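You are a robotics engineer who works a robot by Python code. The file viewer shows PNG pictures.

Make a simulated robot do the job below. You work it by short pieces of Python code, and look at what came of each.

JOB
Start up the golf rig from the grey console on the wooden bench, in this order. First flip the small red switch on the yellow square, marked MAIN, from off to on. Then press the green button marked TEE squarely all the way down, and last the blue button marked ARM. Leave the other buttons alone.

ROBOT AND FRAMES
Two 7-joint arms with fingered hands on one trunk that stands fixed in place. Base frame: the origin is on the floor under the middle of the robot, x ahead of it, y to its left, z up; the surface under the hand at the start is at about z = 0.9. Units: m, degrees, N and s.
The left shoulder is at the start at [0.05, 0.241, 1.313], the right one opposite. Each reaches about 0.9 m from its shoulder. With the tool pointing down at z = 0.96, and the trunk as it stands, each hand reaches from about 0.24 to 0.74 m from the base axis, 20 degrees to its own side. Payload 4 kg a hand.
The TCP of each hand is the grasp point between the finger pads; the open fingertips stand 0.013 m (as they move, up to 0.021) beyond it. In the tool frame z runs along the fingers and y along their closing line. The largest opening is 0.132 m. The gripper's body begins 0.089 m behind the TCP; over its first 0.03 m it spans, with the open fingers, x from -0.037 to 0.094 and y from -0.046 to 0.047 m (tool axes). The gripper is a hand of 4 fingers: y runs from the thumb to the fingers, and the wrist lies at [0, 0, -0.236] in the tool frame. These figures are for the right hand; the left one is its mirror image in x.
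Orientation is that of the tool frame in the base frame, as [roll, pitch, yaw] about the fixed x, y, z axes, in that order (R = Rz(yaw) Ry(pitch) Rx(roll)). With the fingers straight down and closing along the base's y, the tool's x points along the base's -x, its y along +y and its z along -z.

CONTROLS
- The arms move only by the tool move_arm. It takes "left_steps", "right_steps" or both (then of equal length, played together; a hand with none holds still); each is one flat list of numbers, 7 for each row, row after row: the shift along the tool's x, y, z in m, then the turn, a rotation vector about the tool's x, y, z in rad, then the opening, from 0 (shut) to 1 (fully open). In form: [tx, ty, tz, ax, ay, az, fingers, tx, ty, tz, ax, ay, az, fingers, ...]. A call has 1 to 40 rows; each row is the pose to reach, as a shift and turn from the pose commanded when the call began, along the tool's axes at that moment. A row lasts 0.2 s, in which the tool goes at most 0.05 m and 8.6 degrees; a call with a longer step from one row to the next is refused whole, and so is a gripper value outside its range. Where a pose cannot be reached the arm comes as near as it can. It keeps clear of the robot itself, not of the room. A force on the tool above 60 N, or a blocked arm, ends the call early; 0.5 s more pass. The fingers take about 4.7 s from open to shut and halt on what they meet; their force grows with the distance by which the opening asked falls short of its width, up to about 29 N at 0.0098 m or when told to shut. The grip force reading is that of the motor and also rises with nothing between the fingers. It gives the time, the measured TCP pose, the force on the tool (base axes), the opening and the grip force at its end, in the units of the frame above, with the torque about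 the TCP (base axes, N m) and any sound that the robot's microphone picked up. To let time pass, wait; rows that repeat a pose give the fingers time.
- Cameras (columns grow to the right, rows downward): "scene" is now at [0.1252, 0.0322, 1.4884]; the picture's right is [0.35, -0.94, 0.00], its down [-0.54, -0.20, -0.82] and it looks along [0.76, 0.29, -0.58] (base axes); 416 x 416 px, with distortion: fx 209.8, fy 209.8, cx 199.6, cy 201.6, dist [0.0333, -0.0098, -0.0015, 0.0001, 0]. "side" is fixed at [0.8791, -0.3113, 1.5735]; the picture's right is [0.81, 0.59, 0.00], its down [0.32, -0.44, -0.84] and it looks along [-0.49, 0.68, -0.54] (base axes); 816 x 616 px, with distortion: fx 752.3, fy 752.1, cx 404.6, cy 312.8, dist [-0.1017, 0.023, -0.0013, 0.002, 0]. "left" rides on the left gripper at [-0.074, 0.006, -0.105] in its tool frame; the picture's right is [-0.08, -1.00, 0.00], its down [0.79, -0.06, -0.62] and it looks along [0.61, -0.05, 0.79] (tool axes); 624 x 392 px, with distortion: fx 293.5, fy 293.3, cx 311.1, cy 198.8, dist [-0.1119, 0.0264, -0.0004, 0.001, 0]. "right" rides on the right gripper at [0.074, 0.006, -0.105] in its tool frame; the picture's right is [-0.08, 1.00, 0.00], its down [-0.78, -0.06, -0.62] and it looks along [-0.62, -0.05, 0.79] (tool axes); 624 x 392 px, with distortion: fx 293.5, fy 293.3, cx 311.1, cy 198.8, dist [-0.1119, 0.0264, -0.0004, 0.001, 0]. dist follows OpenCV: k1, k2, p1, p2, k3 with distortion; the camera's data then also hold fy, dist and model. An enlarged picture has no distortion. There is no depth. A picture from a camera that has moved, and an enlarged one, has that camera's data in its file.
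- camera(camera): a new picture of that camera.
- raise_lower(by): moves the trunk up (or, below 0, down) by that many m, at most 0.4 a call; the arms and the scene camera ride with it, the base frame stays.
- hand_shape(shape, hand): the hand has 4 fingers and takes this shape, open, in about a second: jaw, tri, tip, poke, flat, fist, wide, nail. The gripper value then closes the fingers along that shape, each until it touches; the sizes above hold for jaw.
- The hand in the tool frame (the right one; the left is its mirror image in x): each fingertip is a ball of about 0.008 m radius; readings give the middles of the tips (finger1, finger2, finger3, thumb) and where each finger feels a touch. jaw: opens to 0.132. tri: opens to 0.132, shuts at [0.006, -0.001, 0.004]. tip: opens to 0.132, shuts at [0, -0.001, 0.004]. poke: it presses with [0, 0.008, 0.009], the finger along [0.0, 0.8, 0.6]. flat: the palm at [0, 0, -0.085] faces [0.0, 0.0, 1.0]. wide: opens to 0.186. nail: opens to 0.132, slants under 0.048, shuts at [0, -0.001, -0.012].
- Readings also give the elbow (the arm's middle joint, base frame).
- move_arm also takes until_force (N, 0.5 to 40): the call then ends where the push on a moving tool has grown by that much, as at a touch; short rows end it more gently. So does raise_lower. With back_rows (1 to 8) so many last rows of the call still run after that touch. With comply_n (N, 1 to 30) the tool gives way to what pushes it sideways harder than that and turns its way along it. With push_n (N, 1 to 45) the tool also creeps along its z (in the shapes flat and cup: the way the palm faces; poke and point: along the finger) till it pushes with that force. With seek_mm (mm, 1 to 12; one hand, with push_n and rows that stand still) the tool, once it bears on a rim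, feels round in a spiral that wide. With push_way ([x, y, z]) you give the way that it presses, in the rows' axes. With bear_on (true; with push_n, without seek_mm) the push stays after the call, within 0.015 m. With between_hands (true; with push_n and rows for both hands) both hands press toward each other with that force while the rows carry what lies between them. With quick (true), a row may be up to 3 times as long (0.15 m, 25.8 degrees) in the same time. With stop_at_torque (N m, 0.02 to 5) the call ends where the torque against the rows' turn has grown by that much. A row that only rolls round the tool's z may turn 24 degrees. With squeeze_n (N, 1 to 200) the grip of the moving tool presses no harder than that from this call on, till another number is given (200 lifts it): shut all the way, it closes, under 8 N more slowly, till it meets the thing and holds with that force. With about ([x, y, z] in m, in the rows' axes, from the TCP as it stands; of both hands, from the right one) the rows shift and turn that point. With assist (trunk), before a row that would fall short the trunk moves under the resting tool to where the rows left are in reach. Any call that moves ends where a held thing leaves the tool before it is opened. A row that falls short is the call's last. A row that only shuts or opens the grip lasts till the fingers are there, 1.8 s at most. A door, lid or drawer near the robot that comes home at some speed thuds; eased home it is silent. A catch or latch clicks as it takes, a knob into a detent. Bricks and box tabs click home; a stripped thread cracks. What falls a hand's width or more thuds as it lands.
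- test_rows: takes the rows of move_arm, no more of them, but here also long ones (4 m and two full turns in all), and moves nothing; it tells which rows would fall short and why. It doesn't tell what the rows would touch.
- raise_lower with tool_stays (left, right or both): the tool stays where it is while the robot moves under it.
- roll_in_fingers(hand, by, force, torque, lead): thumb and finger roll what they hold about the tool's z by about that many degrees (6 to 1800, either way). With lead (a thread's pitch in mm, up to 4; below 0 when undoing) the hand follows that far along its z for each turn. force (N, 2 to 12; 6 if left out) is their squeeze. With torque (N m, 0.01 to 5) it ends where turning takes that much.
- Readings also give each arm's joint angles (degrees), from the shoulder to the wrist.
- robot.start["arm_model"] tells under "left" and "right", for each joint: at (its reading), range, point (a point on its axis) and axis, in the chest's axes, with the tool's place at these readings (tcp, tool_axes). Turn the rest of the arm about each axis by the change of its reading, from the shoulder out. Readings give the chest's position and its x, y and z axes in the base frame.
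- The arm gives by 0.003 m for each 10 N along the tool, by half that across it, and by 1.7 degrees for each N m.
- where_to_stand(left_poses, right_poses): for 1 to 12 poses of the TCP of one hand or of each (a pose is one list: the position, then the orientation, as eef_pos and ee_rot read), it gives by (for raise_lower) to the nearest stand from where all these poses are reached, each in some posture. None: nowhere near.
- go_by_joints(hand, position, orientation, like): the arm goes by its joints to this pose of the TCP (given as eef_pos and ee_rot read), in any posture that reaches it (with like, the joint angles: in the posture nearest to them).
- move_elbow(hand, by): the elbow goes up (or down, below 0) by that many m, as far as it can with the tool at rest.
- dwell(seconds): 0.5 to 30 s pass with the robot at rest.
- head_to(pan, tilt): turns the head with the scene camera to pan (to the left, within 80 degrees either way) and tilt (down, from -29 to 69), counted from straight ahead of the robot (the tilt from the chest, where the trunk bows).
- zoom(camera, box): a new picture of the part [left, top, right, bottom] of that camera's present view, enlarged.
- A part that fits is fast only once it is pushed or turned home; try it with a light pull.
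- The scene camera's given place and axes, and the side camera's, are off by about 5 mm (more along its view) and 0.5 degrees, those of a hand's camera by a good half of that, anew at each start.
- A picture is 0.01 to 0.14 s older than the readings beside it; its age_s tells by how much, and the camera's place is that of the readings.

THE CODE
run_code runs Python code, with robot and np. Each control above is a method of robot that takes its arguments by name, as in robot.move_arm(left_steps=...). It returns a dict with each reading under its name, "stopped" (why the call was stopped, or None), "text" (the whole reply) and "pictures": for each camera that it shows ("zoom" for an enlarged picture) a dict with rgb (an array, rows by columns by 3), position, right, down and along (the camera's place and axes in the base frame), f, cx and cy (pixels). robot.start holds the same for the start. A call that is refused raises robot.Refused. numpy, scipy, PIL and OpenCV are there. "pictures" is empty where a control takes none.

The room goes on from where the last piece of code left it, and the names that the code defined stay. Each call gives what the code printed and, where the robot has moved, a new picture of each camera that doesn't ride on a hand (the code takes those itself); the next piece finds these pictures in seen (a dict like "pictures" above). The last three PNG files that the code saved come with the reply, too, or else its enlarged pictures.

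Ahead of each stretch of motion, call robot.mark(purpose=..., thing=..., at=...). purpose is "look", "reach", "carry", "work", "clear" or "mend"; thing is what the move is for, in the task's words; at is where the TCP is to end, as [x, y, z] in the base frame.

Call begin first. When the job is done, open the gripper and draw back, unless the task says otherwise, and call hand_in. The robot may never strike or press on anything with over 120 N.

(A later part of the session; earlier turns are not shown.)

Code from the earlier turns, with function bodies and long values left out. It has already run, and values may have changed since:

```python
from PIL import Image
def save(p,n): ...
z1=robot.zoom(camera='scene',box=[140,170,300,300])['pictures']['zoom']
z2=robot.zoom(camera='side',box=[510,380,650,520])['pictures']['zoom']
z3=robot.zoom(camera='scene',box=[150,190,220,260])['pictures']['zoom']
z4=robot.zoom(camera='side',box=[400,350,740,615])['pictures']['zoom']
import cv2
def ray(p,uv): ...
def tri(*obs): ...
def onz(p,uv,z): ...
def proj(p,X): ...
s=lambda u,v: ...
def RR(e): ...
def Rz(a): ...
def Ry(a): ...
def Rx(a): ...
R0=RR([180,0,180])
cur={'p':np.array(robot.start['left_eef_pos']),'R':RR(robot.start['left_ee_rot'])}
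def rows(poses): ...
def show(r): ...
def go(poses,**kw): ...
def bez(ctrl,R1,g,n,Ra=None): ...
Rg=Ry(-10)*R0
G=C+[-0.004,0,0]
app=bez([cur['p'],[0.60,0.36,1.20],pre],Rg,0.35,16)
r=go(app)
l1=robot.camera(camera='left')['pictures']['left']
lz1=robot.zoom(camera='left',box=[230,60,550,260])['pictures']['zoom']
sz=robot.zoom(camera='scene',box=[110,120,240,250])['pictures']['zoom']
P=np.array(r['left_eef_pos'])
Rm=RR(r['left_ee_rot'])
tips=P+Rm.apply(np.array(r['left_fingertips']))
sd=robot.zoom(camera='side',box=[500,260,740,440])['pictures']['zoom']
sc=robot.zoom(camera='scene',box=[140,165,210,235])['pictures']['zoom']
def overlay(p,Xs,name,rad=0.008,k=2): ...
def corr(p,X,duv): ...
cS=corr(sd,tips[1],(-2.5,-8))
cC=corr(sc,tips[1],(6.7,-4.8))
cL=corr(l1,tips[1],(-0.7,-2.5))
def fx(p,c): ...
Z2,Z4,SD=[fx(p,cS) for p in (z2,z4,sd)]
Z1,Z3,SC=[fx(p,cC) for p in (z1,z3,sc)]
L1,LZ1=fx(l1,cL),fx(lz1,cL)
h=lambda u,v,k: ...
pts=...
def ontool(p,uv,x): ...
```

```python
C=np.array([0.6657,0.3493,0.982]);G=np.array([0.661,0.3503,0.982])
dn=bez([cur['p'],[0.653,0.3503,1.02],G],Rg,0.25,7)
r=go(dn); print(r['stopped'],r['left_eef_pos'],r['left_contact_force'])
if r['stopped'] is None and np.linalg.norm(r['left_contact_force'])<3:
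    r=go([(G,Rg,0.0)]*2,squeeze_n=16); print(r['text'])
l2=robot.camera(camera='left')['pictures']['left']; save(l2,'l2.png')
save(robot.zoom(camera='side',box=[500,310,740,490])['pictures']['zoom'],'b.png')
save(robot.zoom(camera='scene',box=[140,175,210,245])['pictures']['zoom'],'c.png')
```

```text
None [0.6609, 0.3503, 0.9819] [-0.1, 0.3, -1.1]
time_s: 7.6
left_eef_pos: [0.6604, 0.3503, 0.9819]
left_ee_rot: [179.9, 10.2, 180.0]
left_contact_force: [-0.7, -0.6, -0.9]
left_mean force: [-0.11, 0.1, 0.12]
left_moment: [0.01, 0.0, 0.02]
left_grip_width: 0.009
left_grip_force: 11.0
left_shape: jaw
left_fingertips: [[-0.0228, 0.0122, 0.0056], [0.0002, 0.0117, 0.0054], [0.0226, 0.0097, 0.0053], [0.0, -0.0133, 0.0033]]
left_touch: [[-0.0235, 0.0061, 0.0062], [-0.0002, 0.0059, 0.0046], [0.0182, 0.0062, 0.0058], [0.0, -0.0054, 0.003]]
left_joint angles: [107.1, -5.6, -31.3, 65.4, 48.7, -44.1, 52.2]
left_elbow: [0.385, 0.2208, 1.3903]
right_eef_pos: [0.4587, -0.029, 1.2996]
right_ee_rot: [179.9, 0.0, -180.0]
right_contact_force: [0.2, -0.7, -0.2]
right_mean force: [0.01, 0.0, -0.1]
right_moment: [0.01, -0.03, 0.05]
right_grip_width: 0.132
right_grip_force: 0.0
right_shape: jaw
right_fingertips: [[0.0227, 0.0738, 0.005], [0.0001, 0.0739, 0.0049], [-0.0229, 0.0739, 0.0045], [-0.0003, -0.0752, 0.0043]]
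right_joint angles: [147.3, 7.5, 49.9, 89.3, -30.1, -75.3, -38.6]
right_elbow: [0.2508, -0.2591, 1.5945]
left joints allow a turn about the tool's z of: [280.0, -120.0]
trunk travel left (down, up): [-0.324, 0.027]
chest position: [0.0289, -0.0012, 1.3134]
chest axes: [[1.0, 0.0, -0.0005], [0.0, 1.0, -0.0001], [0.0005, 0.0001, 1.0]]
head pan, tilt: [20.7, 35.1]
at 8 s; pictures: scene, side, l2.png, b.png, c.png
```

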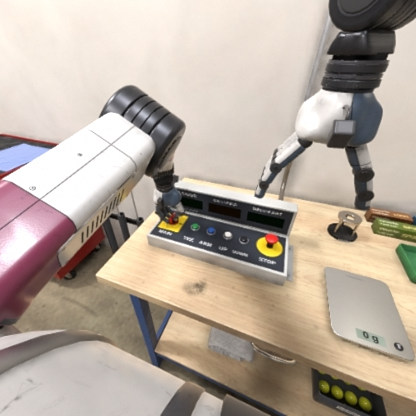

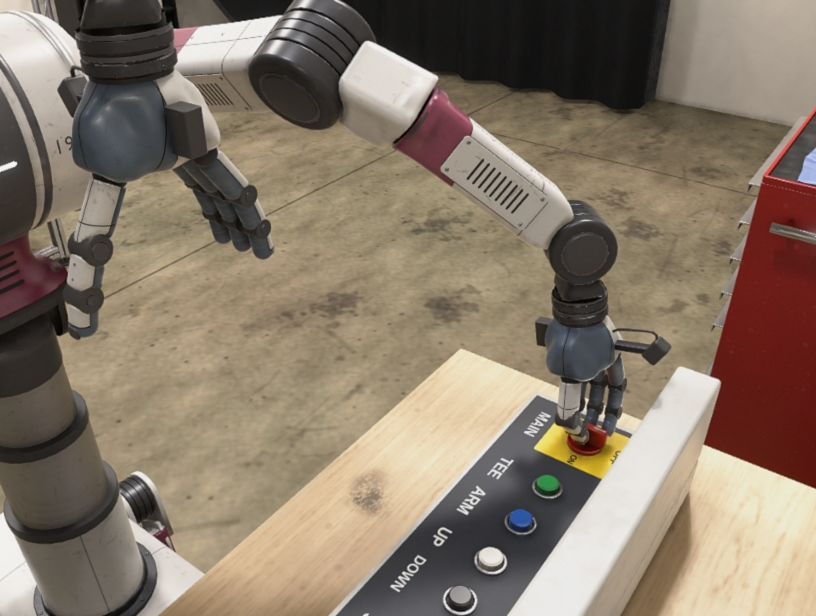

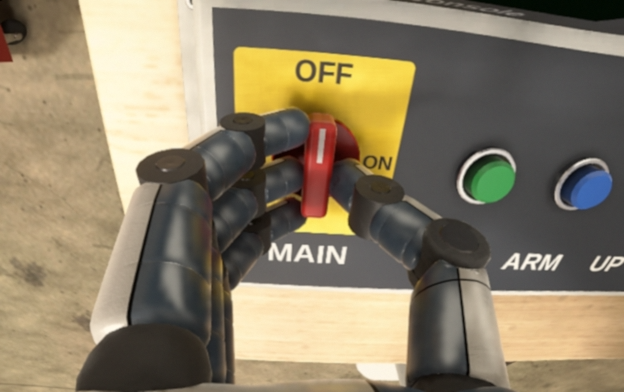

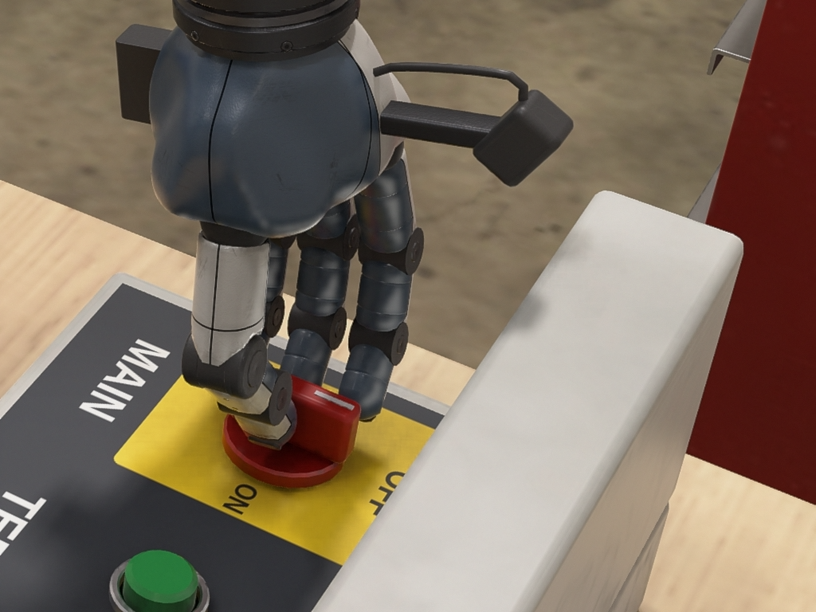

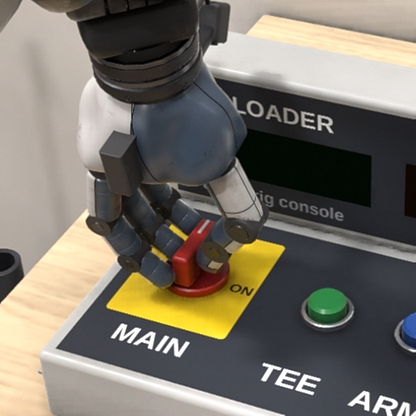

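```python
n=20
ang=[90*(lambda t:t*t*(3-2*t))(i/n) for i in range(1,n+1)]
turn=[(C+Rz(-a).apply(G-C),Rz(-a)*Rg,0.0) for a in ang]
robot.mark(purpose='work',thing='red MAIN switch',at=[float(x) for x in turn[-1][0]])
r=go(turn,stop_at_torque=0.8); print('\n'.join(x for x in r['text'].split('\n') if not x.startswith('right')))
l3=robot.camera(camera='left')['pictures']['left']; save(l3,'l2.png')
save(robot.zoom(camera='side',box=[500,310,740,490])['pictures']['zoom'],'b.png')
save(robot.zoom(camera='scene',box=[140,140,300,300])['pictures']['zoom'],'c.png')
```

```text
time_s: 12.0
left_eef_pos: [0.667, 0.3531, 0.9823]
left_ee_rot: [180.0, 10.1, 90.0]
left_contact_force: [-4.2, -1.3, -1.0]
left_moment: [0.0, 0.03, 0.15]
left_grip_width: 0.0086
left_grip_force: 15.9
left_shape: jaw
left_fingertips: [[-0.0228, 0.0108, 0.0052], [0.0009, 0.0101, 0.005], [0.0232, 0.0093, 0.0049], [0.0001, -0.014, 0.0023]]
left_touch: [[-0.023, 0.0062, 0.0054], [0.0005, 0.0048, 0.0052], [0.0182, 0.0043, 0.0042], [0.0004, -0.0068, 0.0024]]
left_joint angles: [99.5, 9.2, -16.2, 39.1, 26.8, -65.4, -24.3]
left_elbow: [0.3905, 0.3064, 1.3418]
left joints allow a turn about the tool's z of: [160.0, -200.0]
trunk travel left (down, up): [-0.324, 0.027]
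chest position: [0.0286, -0.0015, 1.313]
chest axes: [[1.0, 0.0, -0.0003], [0.0, 1.0, 0.0001], [0.0003, -0.0001, 1.0]]
head pan, tilt: [20.7, 35.1]
at 12 s; pictures: scene, side, l2.png, b.png, c.png
```

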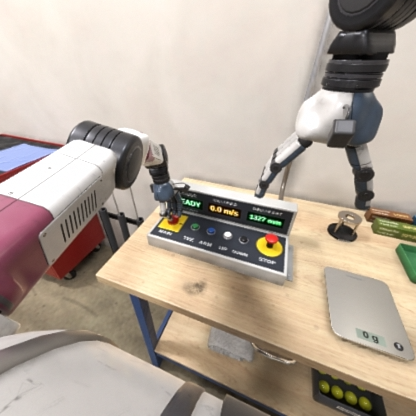

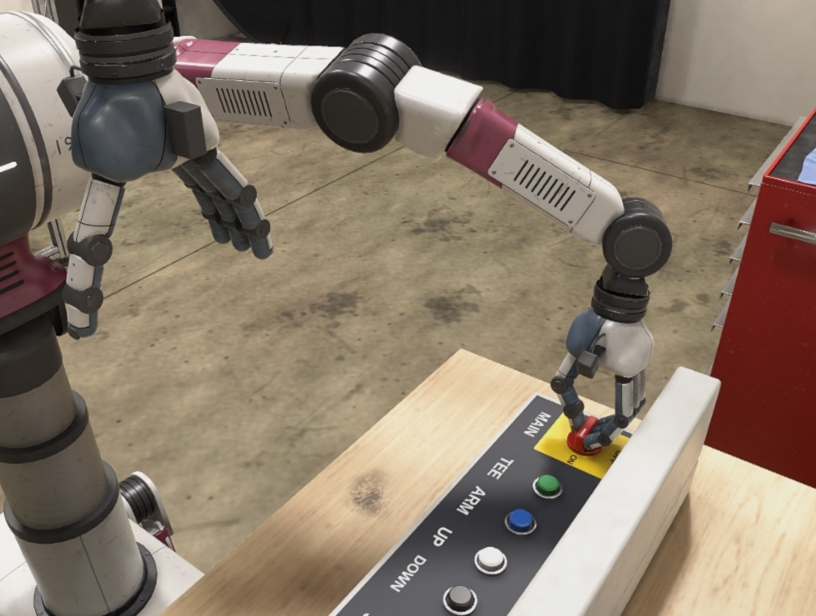

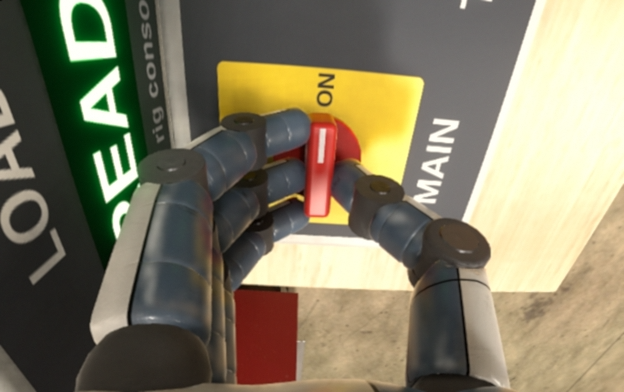

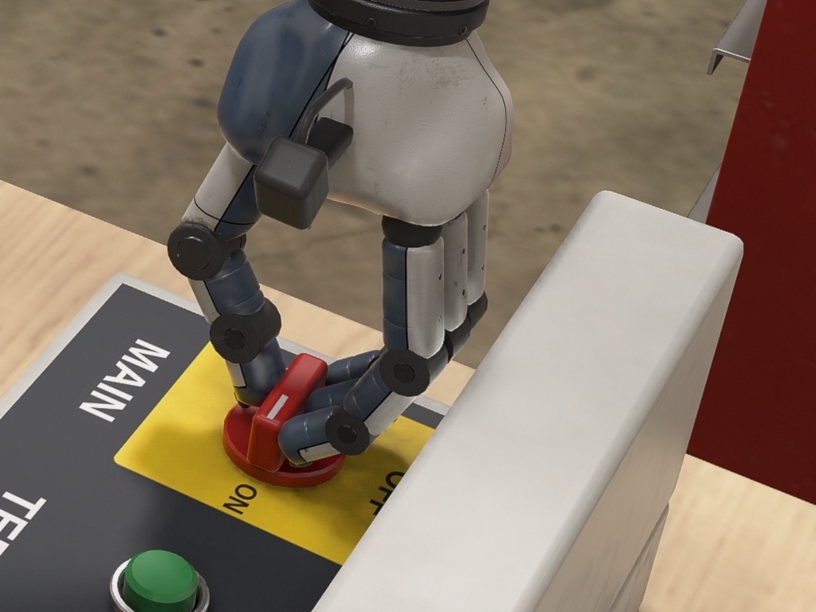

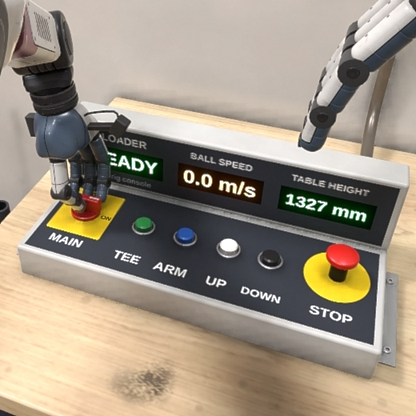

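```python
def txt(r): print('\n'.join(x for x in r['text'].split('\n') if not x.startswith(('right','trunk','chest','head'))))
GREEN=np.array([0.6618,0.2568,0.969]);BLUE=np.array([0.6622,0.195,0.9685])
Rp=Ry(-17)*R0
p0,Ra=cur['p'].copy(),cur['R']
rel=[(p0,Ra,0.19)]+[(p0+[0,0,dz],Ra,0.19) for dz in (0.004,0.014,0.027)]
robot.mark(purpose='clear',thing='red MAIN switch',at=[float(x) for x in rel[-1][0]])
r=go(rel); print(r['stopped'],r['left_eef_pos'],r['left_contact_force'],r['left_grip_width'])
assert r['stopped'] is None
hov=GREEN+[-0.006,-0.002,0.068]
robot.mark(purpose='reach',thing='green TEE button',at=[float(x) for x in GREEN+[0,0,0.014]])
path=bez([cur['p'],cur['p']+[-0.012,-0.005,0.035],hov+[-0.005,0.02,0.012],hov],Rp,0.19,18)
t=robot.test_rows(left_steps=rows(path))['text'];print(t)
assert 'every row is in reach' in t
r=go(path); print(r['stopped'],r['left_eef_pos'],r['left_contact_force'])
assert r['stopped'] is None
r=robot.hand_shape(shape='poke',hand='left'); txt(r)
l4=robot.camera(camera='left')['pictures']['left']; save(l4,'l2.png')
save(robot.zoom(camera='side',box=[440,340,700,535])['pictures']['zoom'],'b.png')
save(robot.zoom(camera='scene',box=[140,140,260,260])['pictures']['zoom'],'c.png')
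```

```text
None [0.6676, 0.3542, 1.0083] [-0.5, -0.3, 0.4] 0.0248
every row is in reach
left fingertips at the last pose, as now bent (base frame): [[0.68, 0.275, 1.039], [0.658, 0.275, 1.032], [0.636, 0.275, 1.026], [0.658, 0.233, 1.033]]
None [0.656, 0.256, 1.036] [0.2, 0.5, -1.0]
time_s: 20.0
left_eef_pos: [0.656, 0.2557, 1.036]
left_ee_rot: [179.9, 17.0, 179.9]
left_contact_force: [0.3, -0.1, -0.4]
left_moment: [0.01, 0.0, -0.01]
left_grip_width: 0.0
left_grip_force: 0.0
left_shape: poke
left_fingertips: [[-0.0231, 0.0105, -0.0318], [-0.0004, 0.0131, -0.0292], [0.0228, 0.009, -0.0329], [0.0007, -0.0003, 0.0037]]
left_joint angles: [120.6, -14.8, -21.5, 81.7, 49.6, -32.7, 54.4]
left_elbow: [0.3534, 0.1629, 1.4594]
at 20 s; pictures: scene, side, l2.png, b.png, c.png
```

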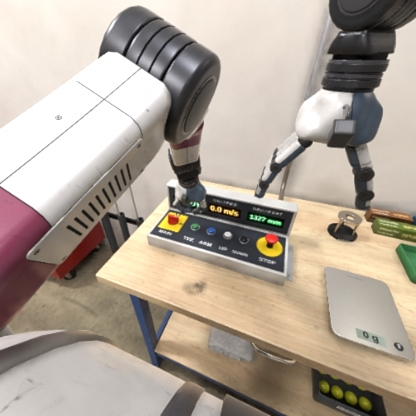

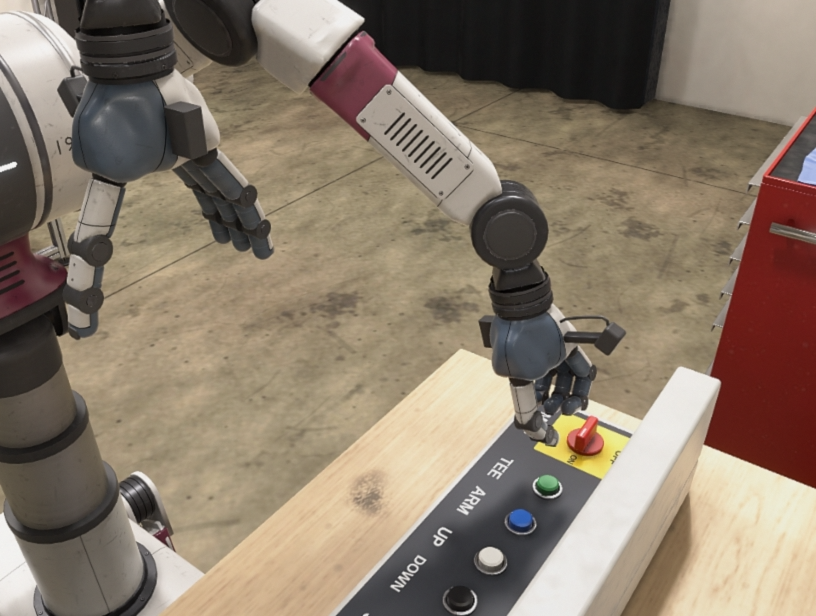

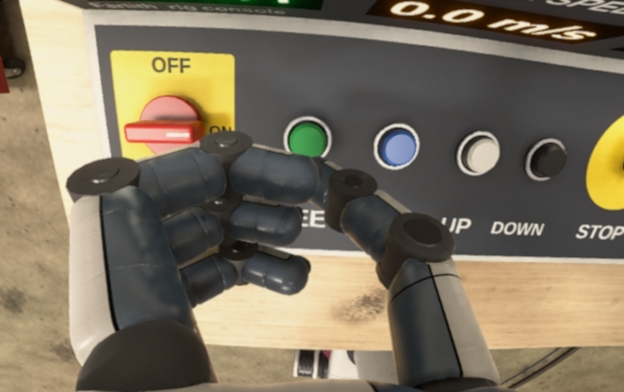

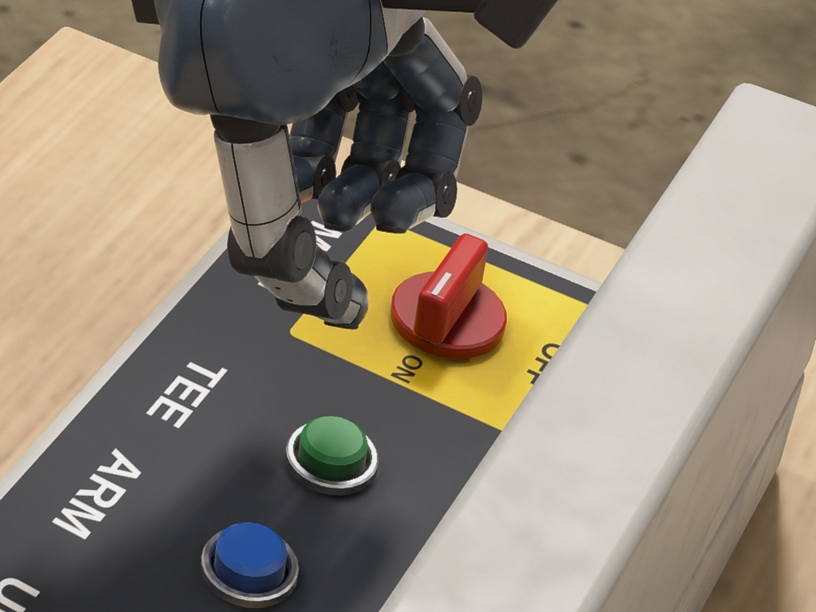

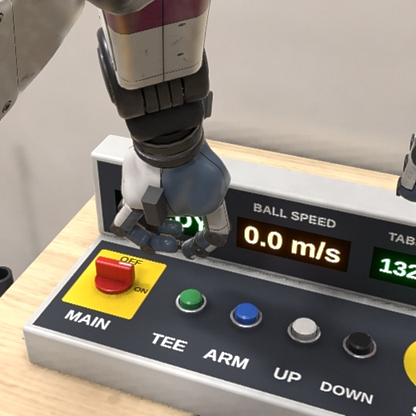

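```python
cLt=Rm.inv().apply(cL)
R4=RR(r['left_ee_rot'])
lz4=robot.zoom(camera='left',box=[260,85,440,198])['pictures']['zoom']
LZ4=fx(lz4,R4.apply(cLt))
overlay(LZ4,[GREEN,BLUE],'a.png',rad=0.0095,k=2)
sd2=fx(robot.zoom(camera='side',box=[470,450,600,548])['pictures']['zoom'],cS)
overlay(sd2,[GREEN,BLUE],'b.png',rad=0.0095,k=1)
```

```text
at 20 s; pictures: a.png, b.png
```

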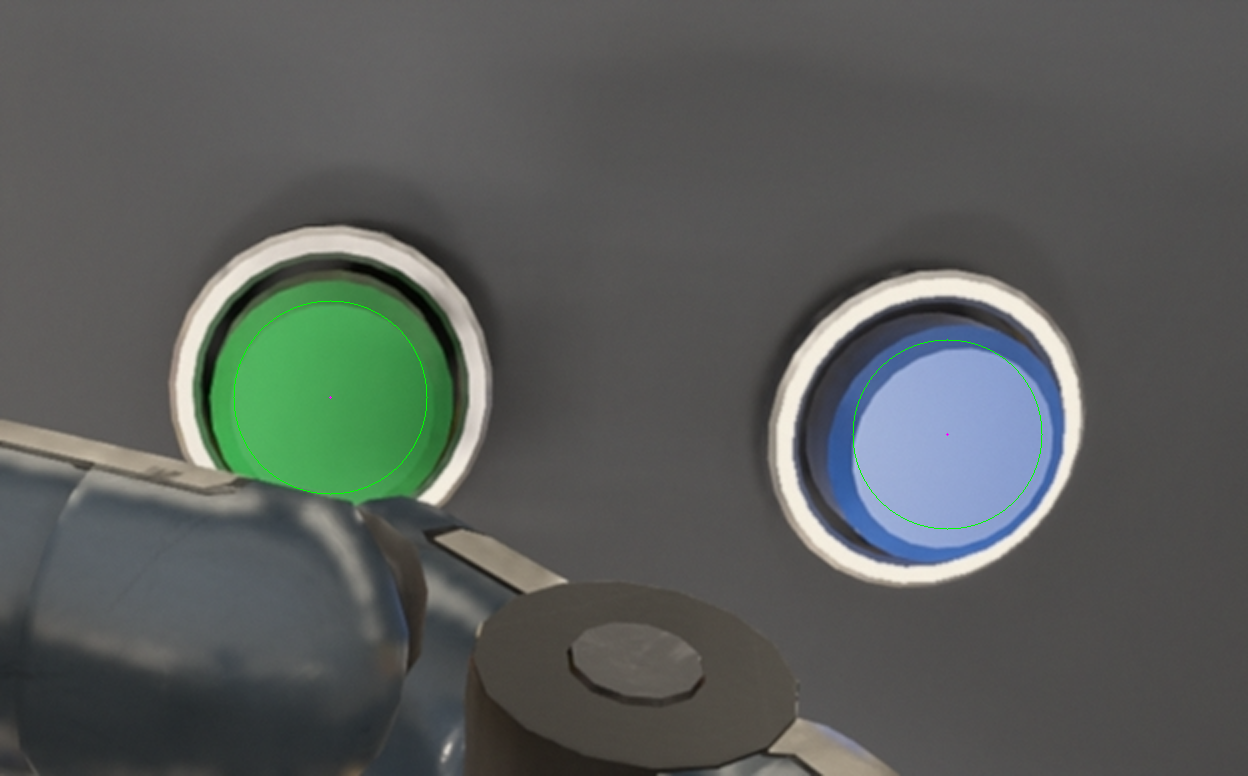

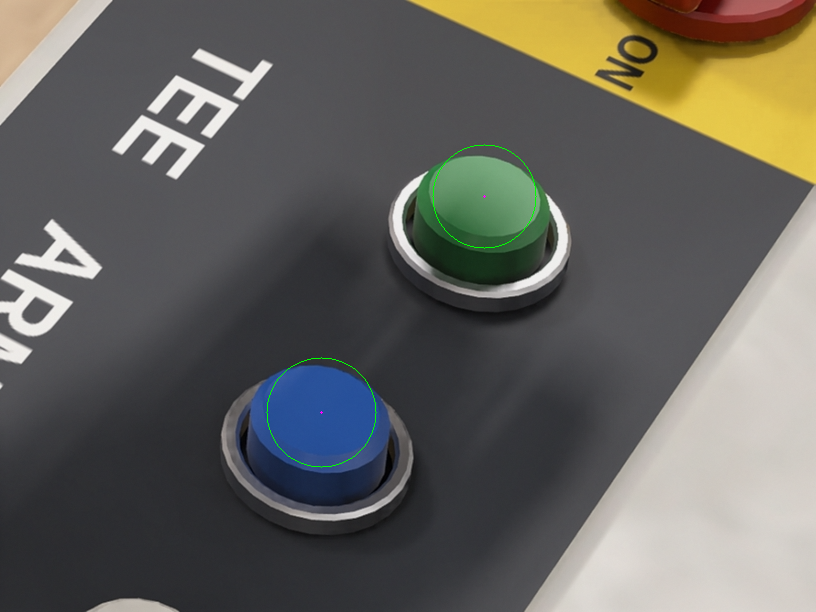

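```python
GREEN=np.array([0.6614,0.2567,0.969]);BLUE=np.array([0.6614,0.1947,0.969])
tipT=np.array([0.0004,0.0,0.0037])
def tcp_for(B,hgt): return B+[0,0,0.008+hgt]-Rp.apply(tipT)
def press(B,name,tag):
    robot.mark(purpose='work',thing=name,at=[float(x) for x in tcp_for(B,-0.006)])
    hs=[0.005,0.002]+list(np.arange(0.0005,-0.0150,-0.0012))
    r=go([(tcp_for(B,x),Rp,1.0) for x in hs],until_force=11)
    txt(r);print('tip below the button top:',tcp_for(B,0)[2]-r['left_eef_pos'][2])
    save(robot.zoom(camera='side',box=[470,450,600,548])['pictures']['zoom'],tag+'_down.png')
    save(robot.zoom(camera='scene',box=[165,185,235,255])['pictures']['zoom'],tag+'_down2.png')
    return r
a=tcp_for(GREEN,0.008)
r=go(bez([cur['p'],a+[0,0,0.025],a],Rp,1.0,6)); print(r['stopped'],r['left_eef_pos'],r['left_contact_force'],r['left_fingertips'])
assert r['stopped'] is None and np.linalg.norm(np.array(r['left_fingertips'][3])-tipT)<0.002
r=press(GREEN,'green TEE button','g')
up=tcp_for(GREEN,0.014)
robot.mark(purpose='clear',thing='green TEE button',at=[float(x) for x in up])
r=go(bez([cur['p'],up],Rp,1.0,4)); txt(r); print(up)
save(robot.zoom(camera='scene',box=[150,165,290,285])['pictures']['zoom'],'c.png')
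```

```text
None [0.6617, 0.2567, 0.9889] [-0.1, 0.5, 0.0] [[-0.023, 0.0107, -0.0333], [-0.0003, 0.0118, -0.033], [0.0232, 0.0112, -0.0321], [0.0004, -0.0002, 0.0034]]
time_s: 24.2
left_eef_pos: [0.6633, 0.2557, 0.9806]
left_ee_rot: [179.9, 17.1, 179.9]
left_contact_force: [1.1, 0.6, 3.1]
left_moment: [0.03, -0.01, -0.04]
left_grip_width: 0.0
left_grip_force: 0.0
left_shape: poke
left_fingertips: [[-0.023, 0.0107, -0.0333], [-0.0003, 0.0118, -0.033], [0.0232, 0.0112, -0.0321], [0.0001, 0.0007, 0.0039]]
left_touch: [-, -, -, [0.0057, 0.0037, 0.0147]]
left_joint angles: [113.3, -12.6, -20.1, 77.4, 50.0, -28.3, 53.8]
left_elbow: [0.3693, 0.1757, 1.4209]
left joints allow a turn about the tool's z of: [300.0, -30.0]
heard: click
stopped in row 11 (left hand): the force on the tool changed by as much as was asked; the commanded pose now lies on the row's line, as far along as the tool got
tip below the button top: 5.5276278952298696e-05
time_s: 25.5
left_eef_pos: [0.6594, 0.2577, 0.9932]
left_ee_rot: [179.9, 17.0, 179.9]
left_contact_force: [0.2, 0.8, 0.3]
left_moment: [0.01, 0.0, -0.01]
left_grip_width: 0.0
left_grip_force: 0.3
left_shape: poke
left_fingertips: [[-0.023, 0.0107, -0.0333], [-0.0003, 0.0118, -0.033], [0.0232, 0.0112, -0.0321], [0.0, 0.0001, 0.0047]]
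left_joint angles: [115.4, -12.7, -20.0, 79.1, 49.7, -28.8, 53.5]
left_elbow: [0.3674, 0.1765, 1.4345]
left joints allow a turn about the tool's z of: [300.0, -30.0]
[0.6607 0.2567 0.9947]
at 25 s; pictures: scene, side, g_down.png, g_down2.png, c.png
```

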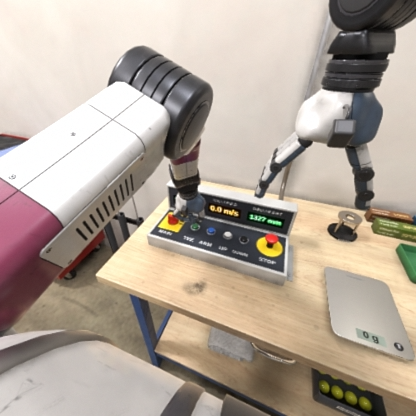

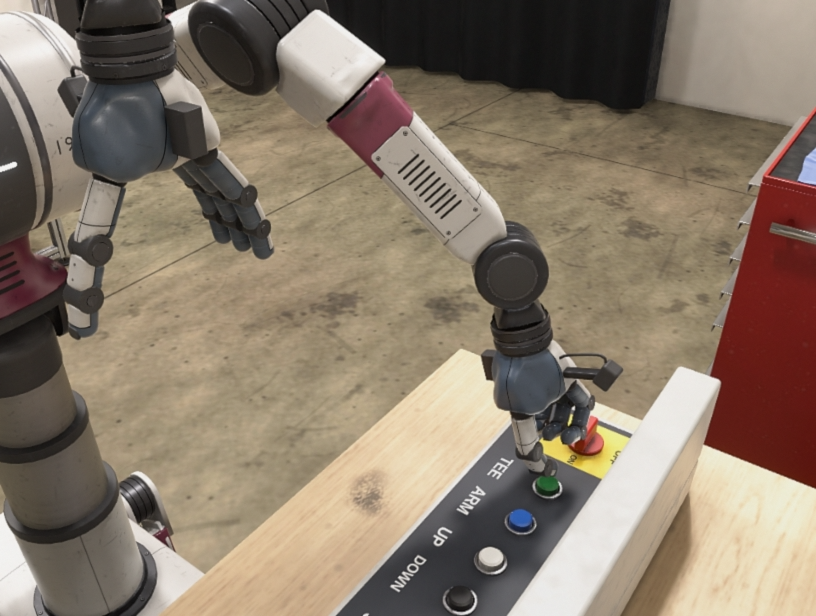

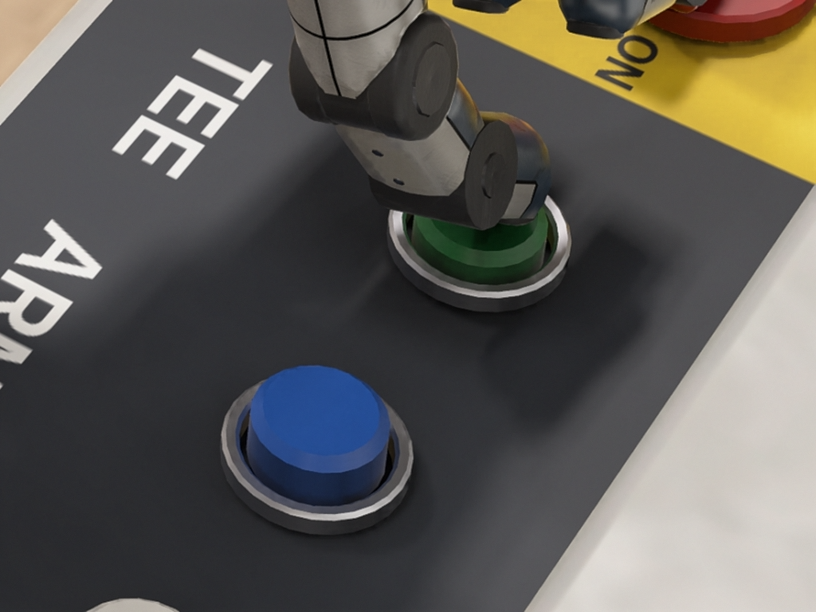

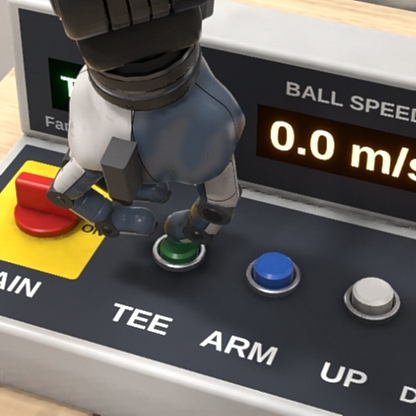

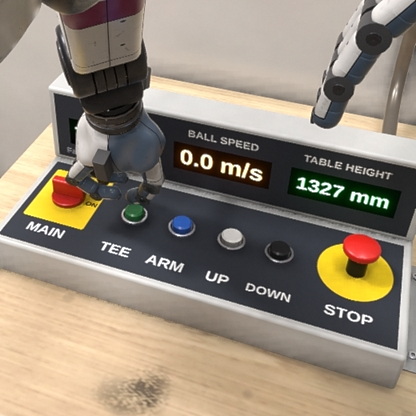

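```python
save(robot.camera(camera='left')['pictures']['left'],'l2.png')
save(robot.zoom(camera='right',box=[380,130,590,262])['pictures']['zoom'],'b.png')
save(robot.zoom(camera='scene',box=[160,180,230,250])['pictures']['zoom'],'c.png')
print(Rp.apply([0.0057,0.0037,0.0147])+[0.6633,0.2557,0.9806])
```

```text
[0.6621 0.2594 0.9649]
at 25 s; pictures: l2.png, b.png, c.png
```

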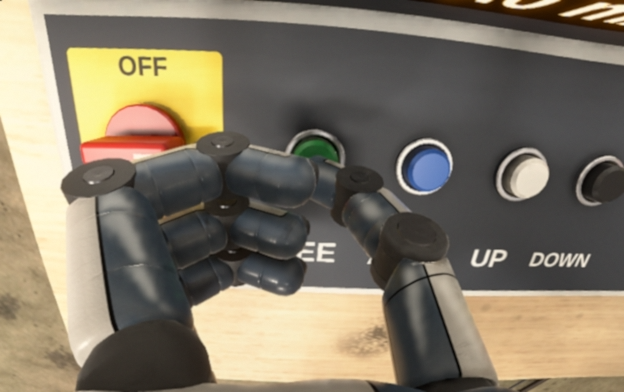

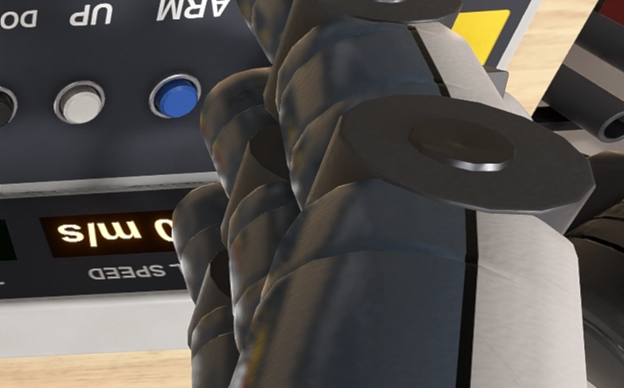

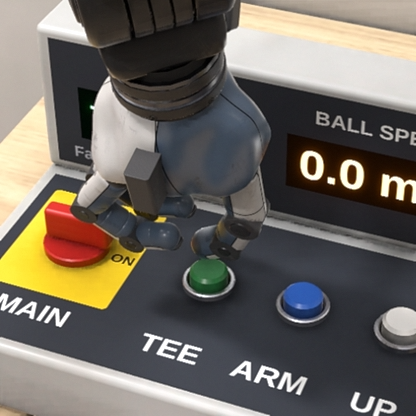

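```python
cur['p']=np.array(r['left_eef_pos']);cur['R']=Rp
tipC=np.array([0.005,0.0025,0.0147])
def tcp_for(B,hgt): return B+[0,0,hgt]-Rp.apply(tipC)
a=tcp_for(BLUE,0.007)
robot.mark(purpose='reach',thing='blue ARM button',at=[float(x) for x in a])
r=go(bez([cur['p'],cur['p']+[0,-0.012,0.012],a+[0,0.008,0.014],a],Rp,1.0,7)); print(r['stopped'],a,r['left_eef_pos'],r['left_contact_force'])
save(robot.camera(camera='left')['pictures']['left'],'l2.png')
save(robot.zoom(camera='side',box=[450,460,600,572])['pictures']['zoom'],'b.png')
save(robot.zoom(camera='scene',box=[160,175,240,255])['pictures']['zoom'],'c.png')
```

```text
None [0.6619 0.1922 0.9915] [0.6613, 0.1926, 0.992] [0.8, -0.4, -0.4]
at 27 s; pictures: scene, side, l2.png, b.png, c.png
```

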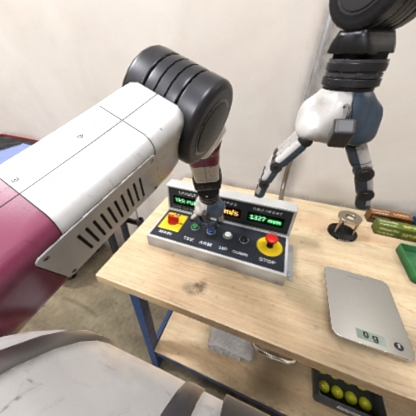

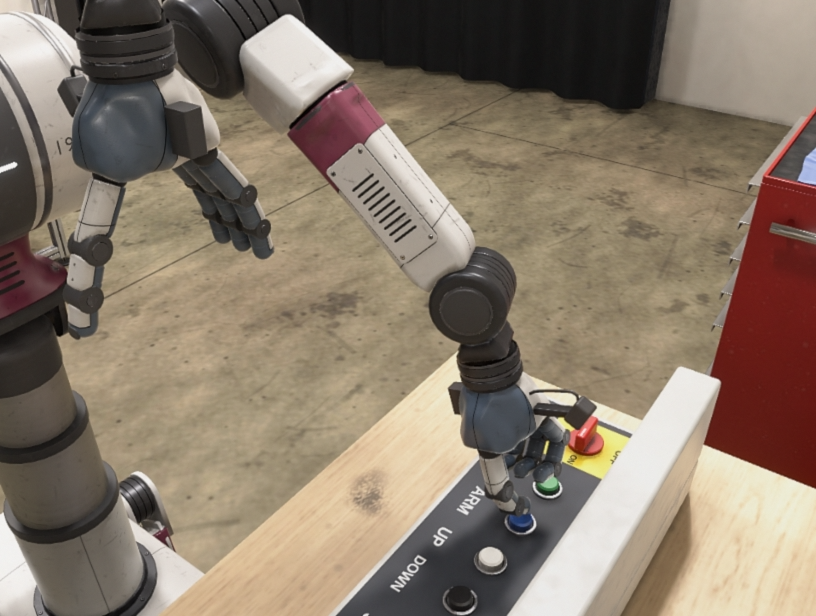

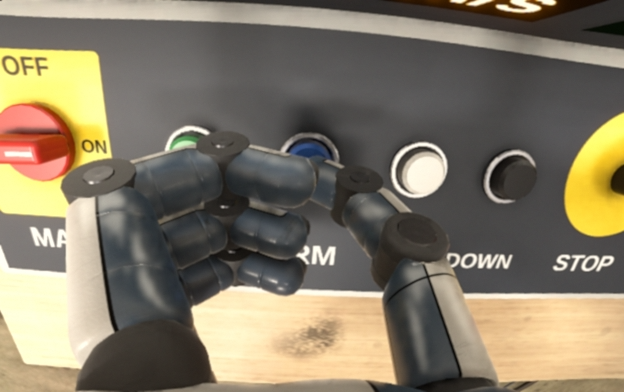

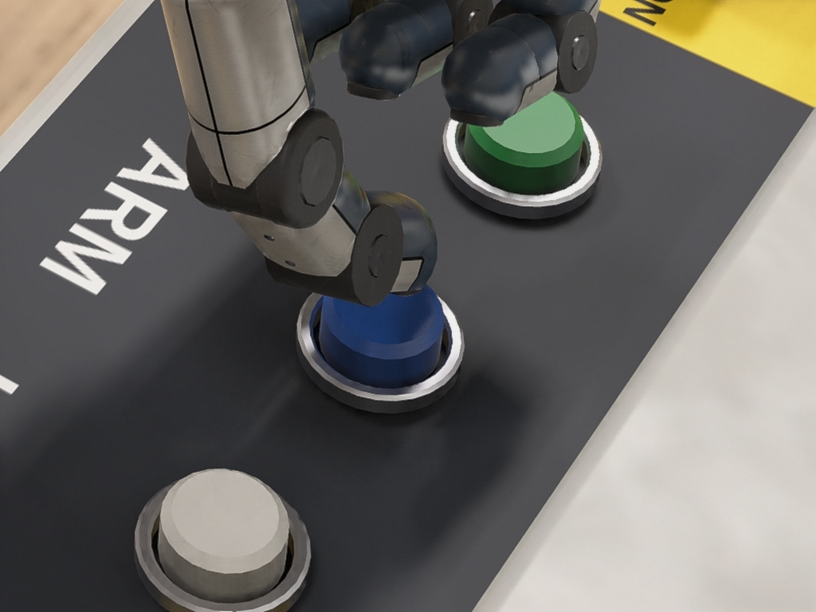

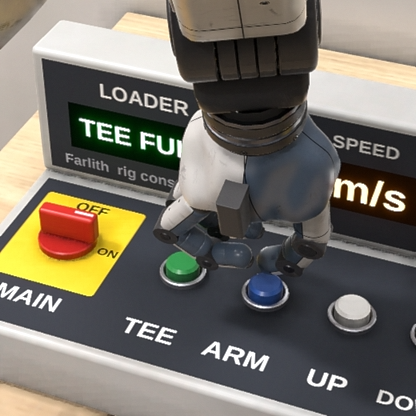

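```python
r=press(BLUE,'blue ARM button','b')
clicked='click' in r['text']
if clicked:
    end=np.array([0.52,0.36,1.17])
    robot.mark(purpose='clear',thing='blue ARM button',at=[float(x) for x in end])
    r=go(bez([cur['p'],cur['p']+[0,0,0.06],cur['p']+[0,0,0.12],[0.58,0.28,1.15],end],Rp,1.0,14))
else:
    up=tcp_for(BLUE,0.008)
    robot.mark(purpose='clear',thing='blue ARM button',at=[float(x) for x in up])
    r=go(bez([cur['p'],up],Rp,1.0,4))
txt(r)
save(robot.zoom(camera='side',box=[400,350,740,615])['pictures']['zoom'],'b.png')
save(robot.zoom(camera='scene',box=[140,160,300,300])['pictures']['zoom'],'c.png')
```

```text
time_s: 30.8
left_eef_pos: [0.6625, 0.1922, 0.9805]
left_ee_rot: [179.8, 17.3, 179.8]
left_contact_force: [0.8, 1.1, 5.0]
left_moment: [0.01, 0.01, 0.02]
left_grip_width: 0.0
left_grip_force: 0.1
left_shape: poke
left_fingertips: [[-0.023, 0.0107, -0.0333], [-0.0003, 0.0118, -0.033], [0.0232, 0.0112, -0.0321], [0.0, 0.0001, 0.0047]]
left_touch: [-, -, -, [0.006, 0.0027, 0.0138]]
left_joint angles: [114.6, -16.4, -13.8, 76.8, 38.6, -25.5, 68.5]
left_elbow: [0.3652, 0.1519, 1.4241]
left joints allow a turn about the tool's z of: [310.0, 0.0]
heard: click
stopped in row 15 (left hand): the force on the tool changed by as much as was asked; the commanded pose now lies on the row's line, as far along as the tool got
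tip below the button top: 0.004019538436270231
time_s: 34.0
left_eef_pos: [0.5186, 0.3598, 1.1663]
left_ee_rot: [-180.0, 16.9, -179.5]
left_contact_force: [-0.5, 0.1, -0.3]
left_moment: [0.02, -0.01, 0.01]
left_grip_width: 0.0
left_grip_force: 0.0
left_shape: poke
left_fingertips: [[-0.023, 0.0107, -0.0333], [-0.0003, 0.0118, -0.033], [0.0232, 0.0112, -0.0321], [0.0, 0.0001, 0.0047]]
left_joint angles: [152.3, 1.1, -19.8, 110.9, 27.6, -29.0, 50.6]
left_elbow: [0.2374, 0.2584, 1.6027]
left joints allow a turn about the tool's z of: [300.0, -110.0]
at 34 s; pictures: scene, side, b_down2.png, b.png, c.png
```

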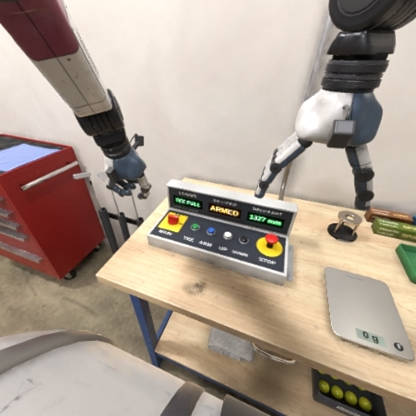

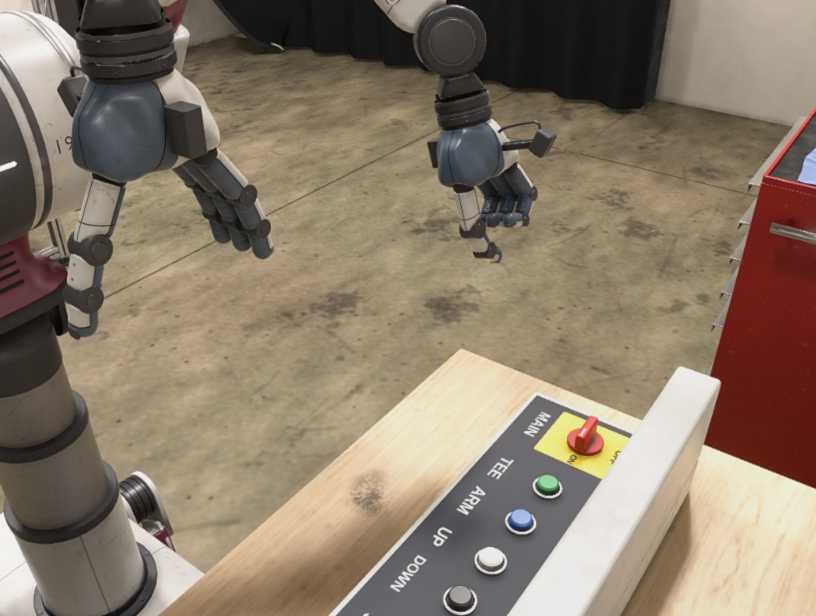

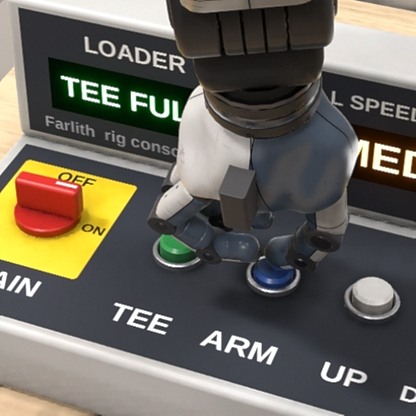

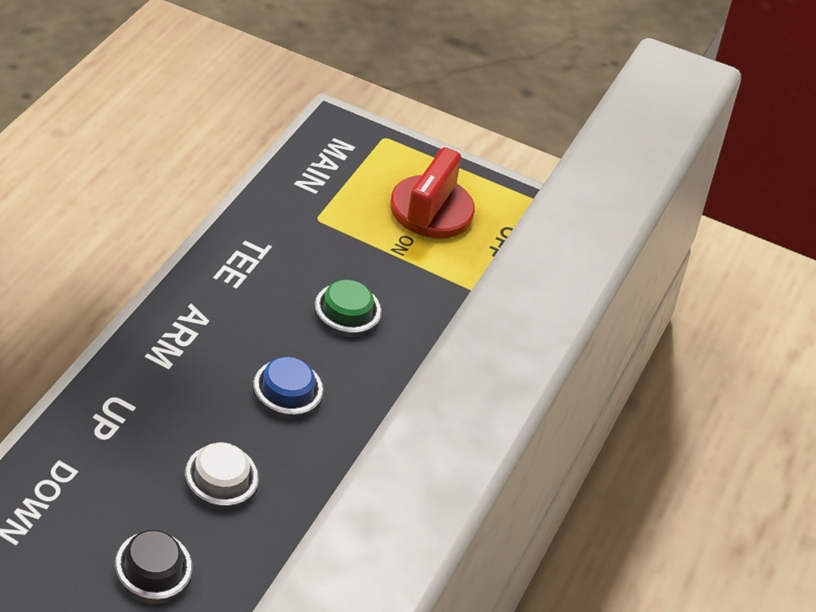

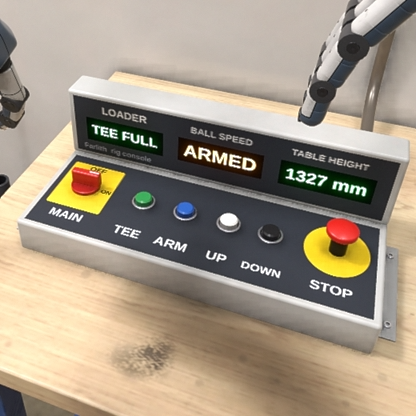

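```python
r=robot.hand_shape(shape='jaw',hand='left'); print(r['stopped'],r['left_grip_width'],r['left_contact_force'])
save(robot.zoom(camera='scene',box=[140,160,300,300])['pictures']['zoom'],'c.png')
```

```text
None 0.1314 [0.3, -0.1, 0.2]
at 35 s; pictures: scene, side, c.png
```

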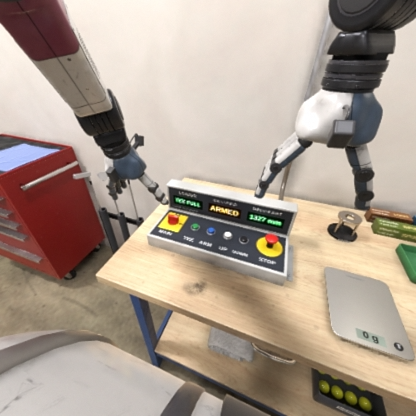

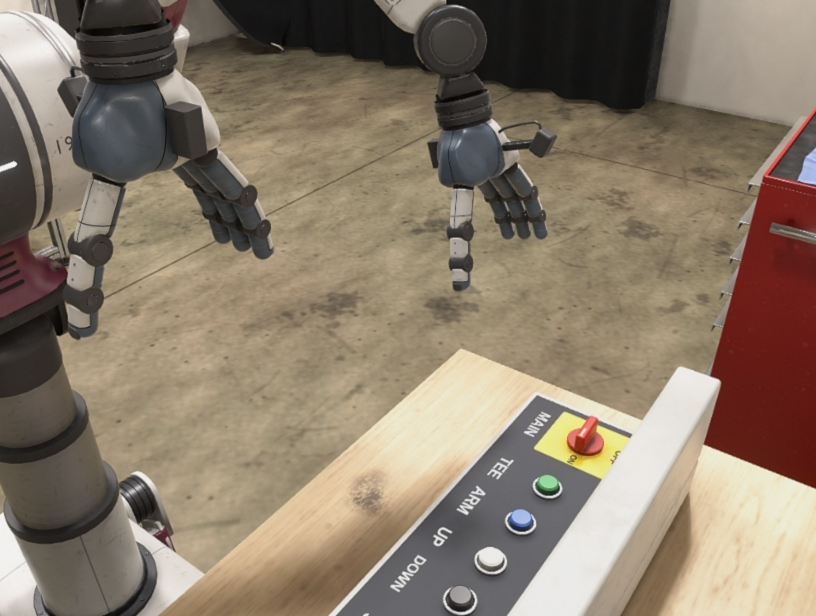

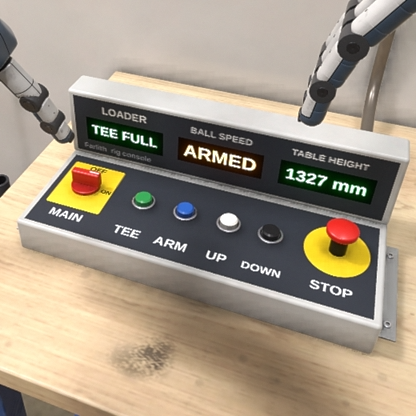

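Request:
hand_in()

```text
Handed in.
```

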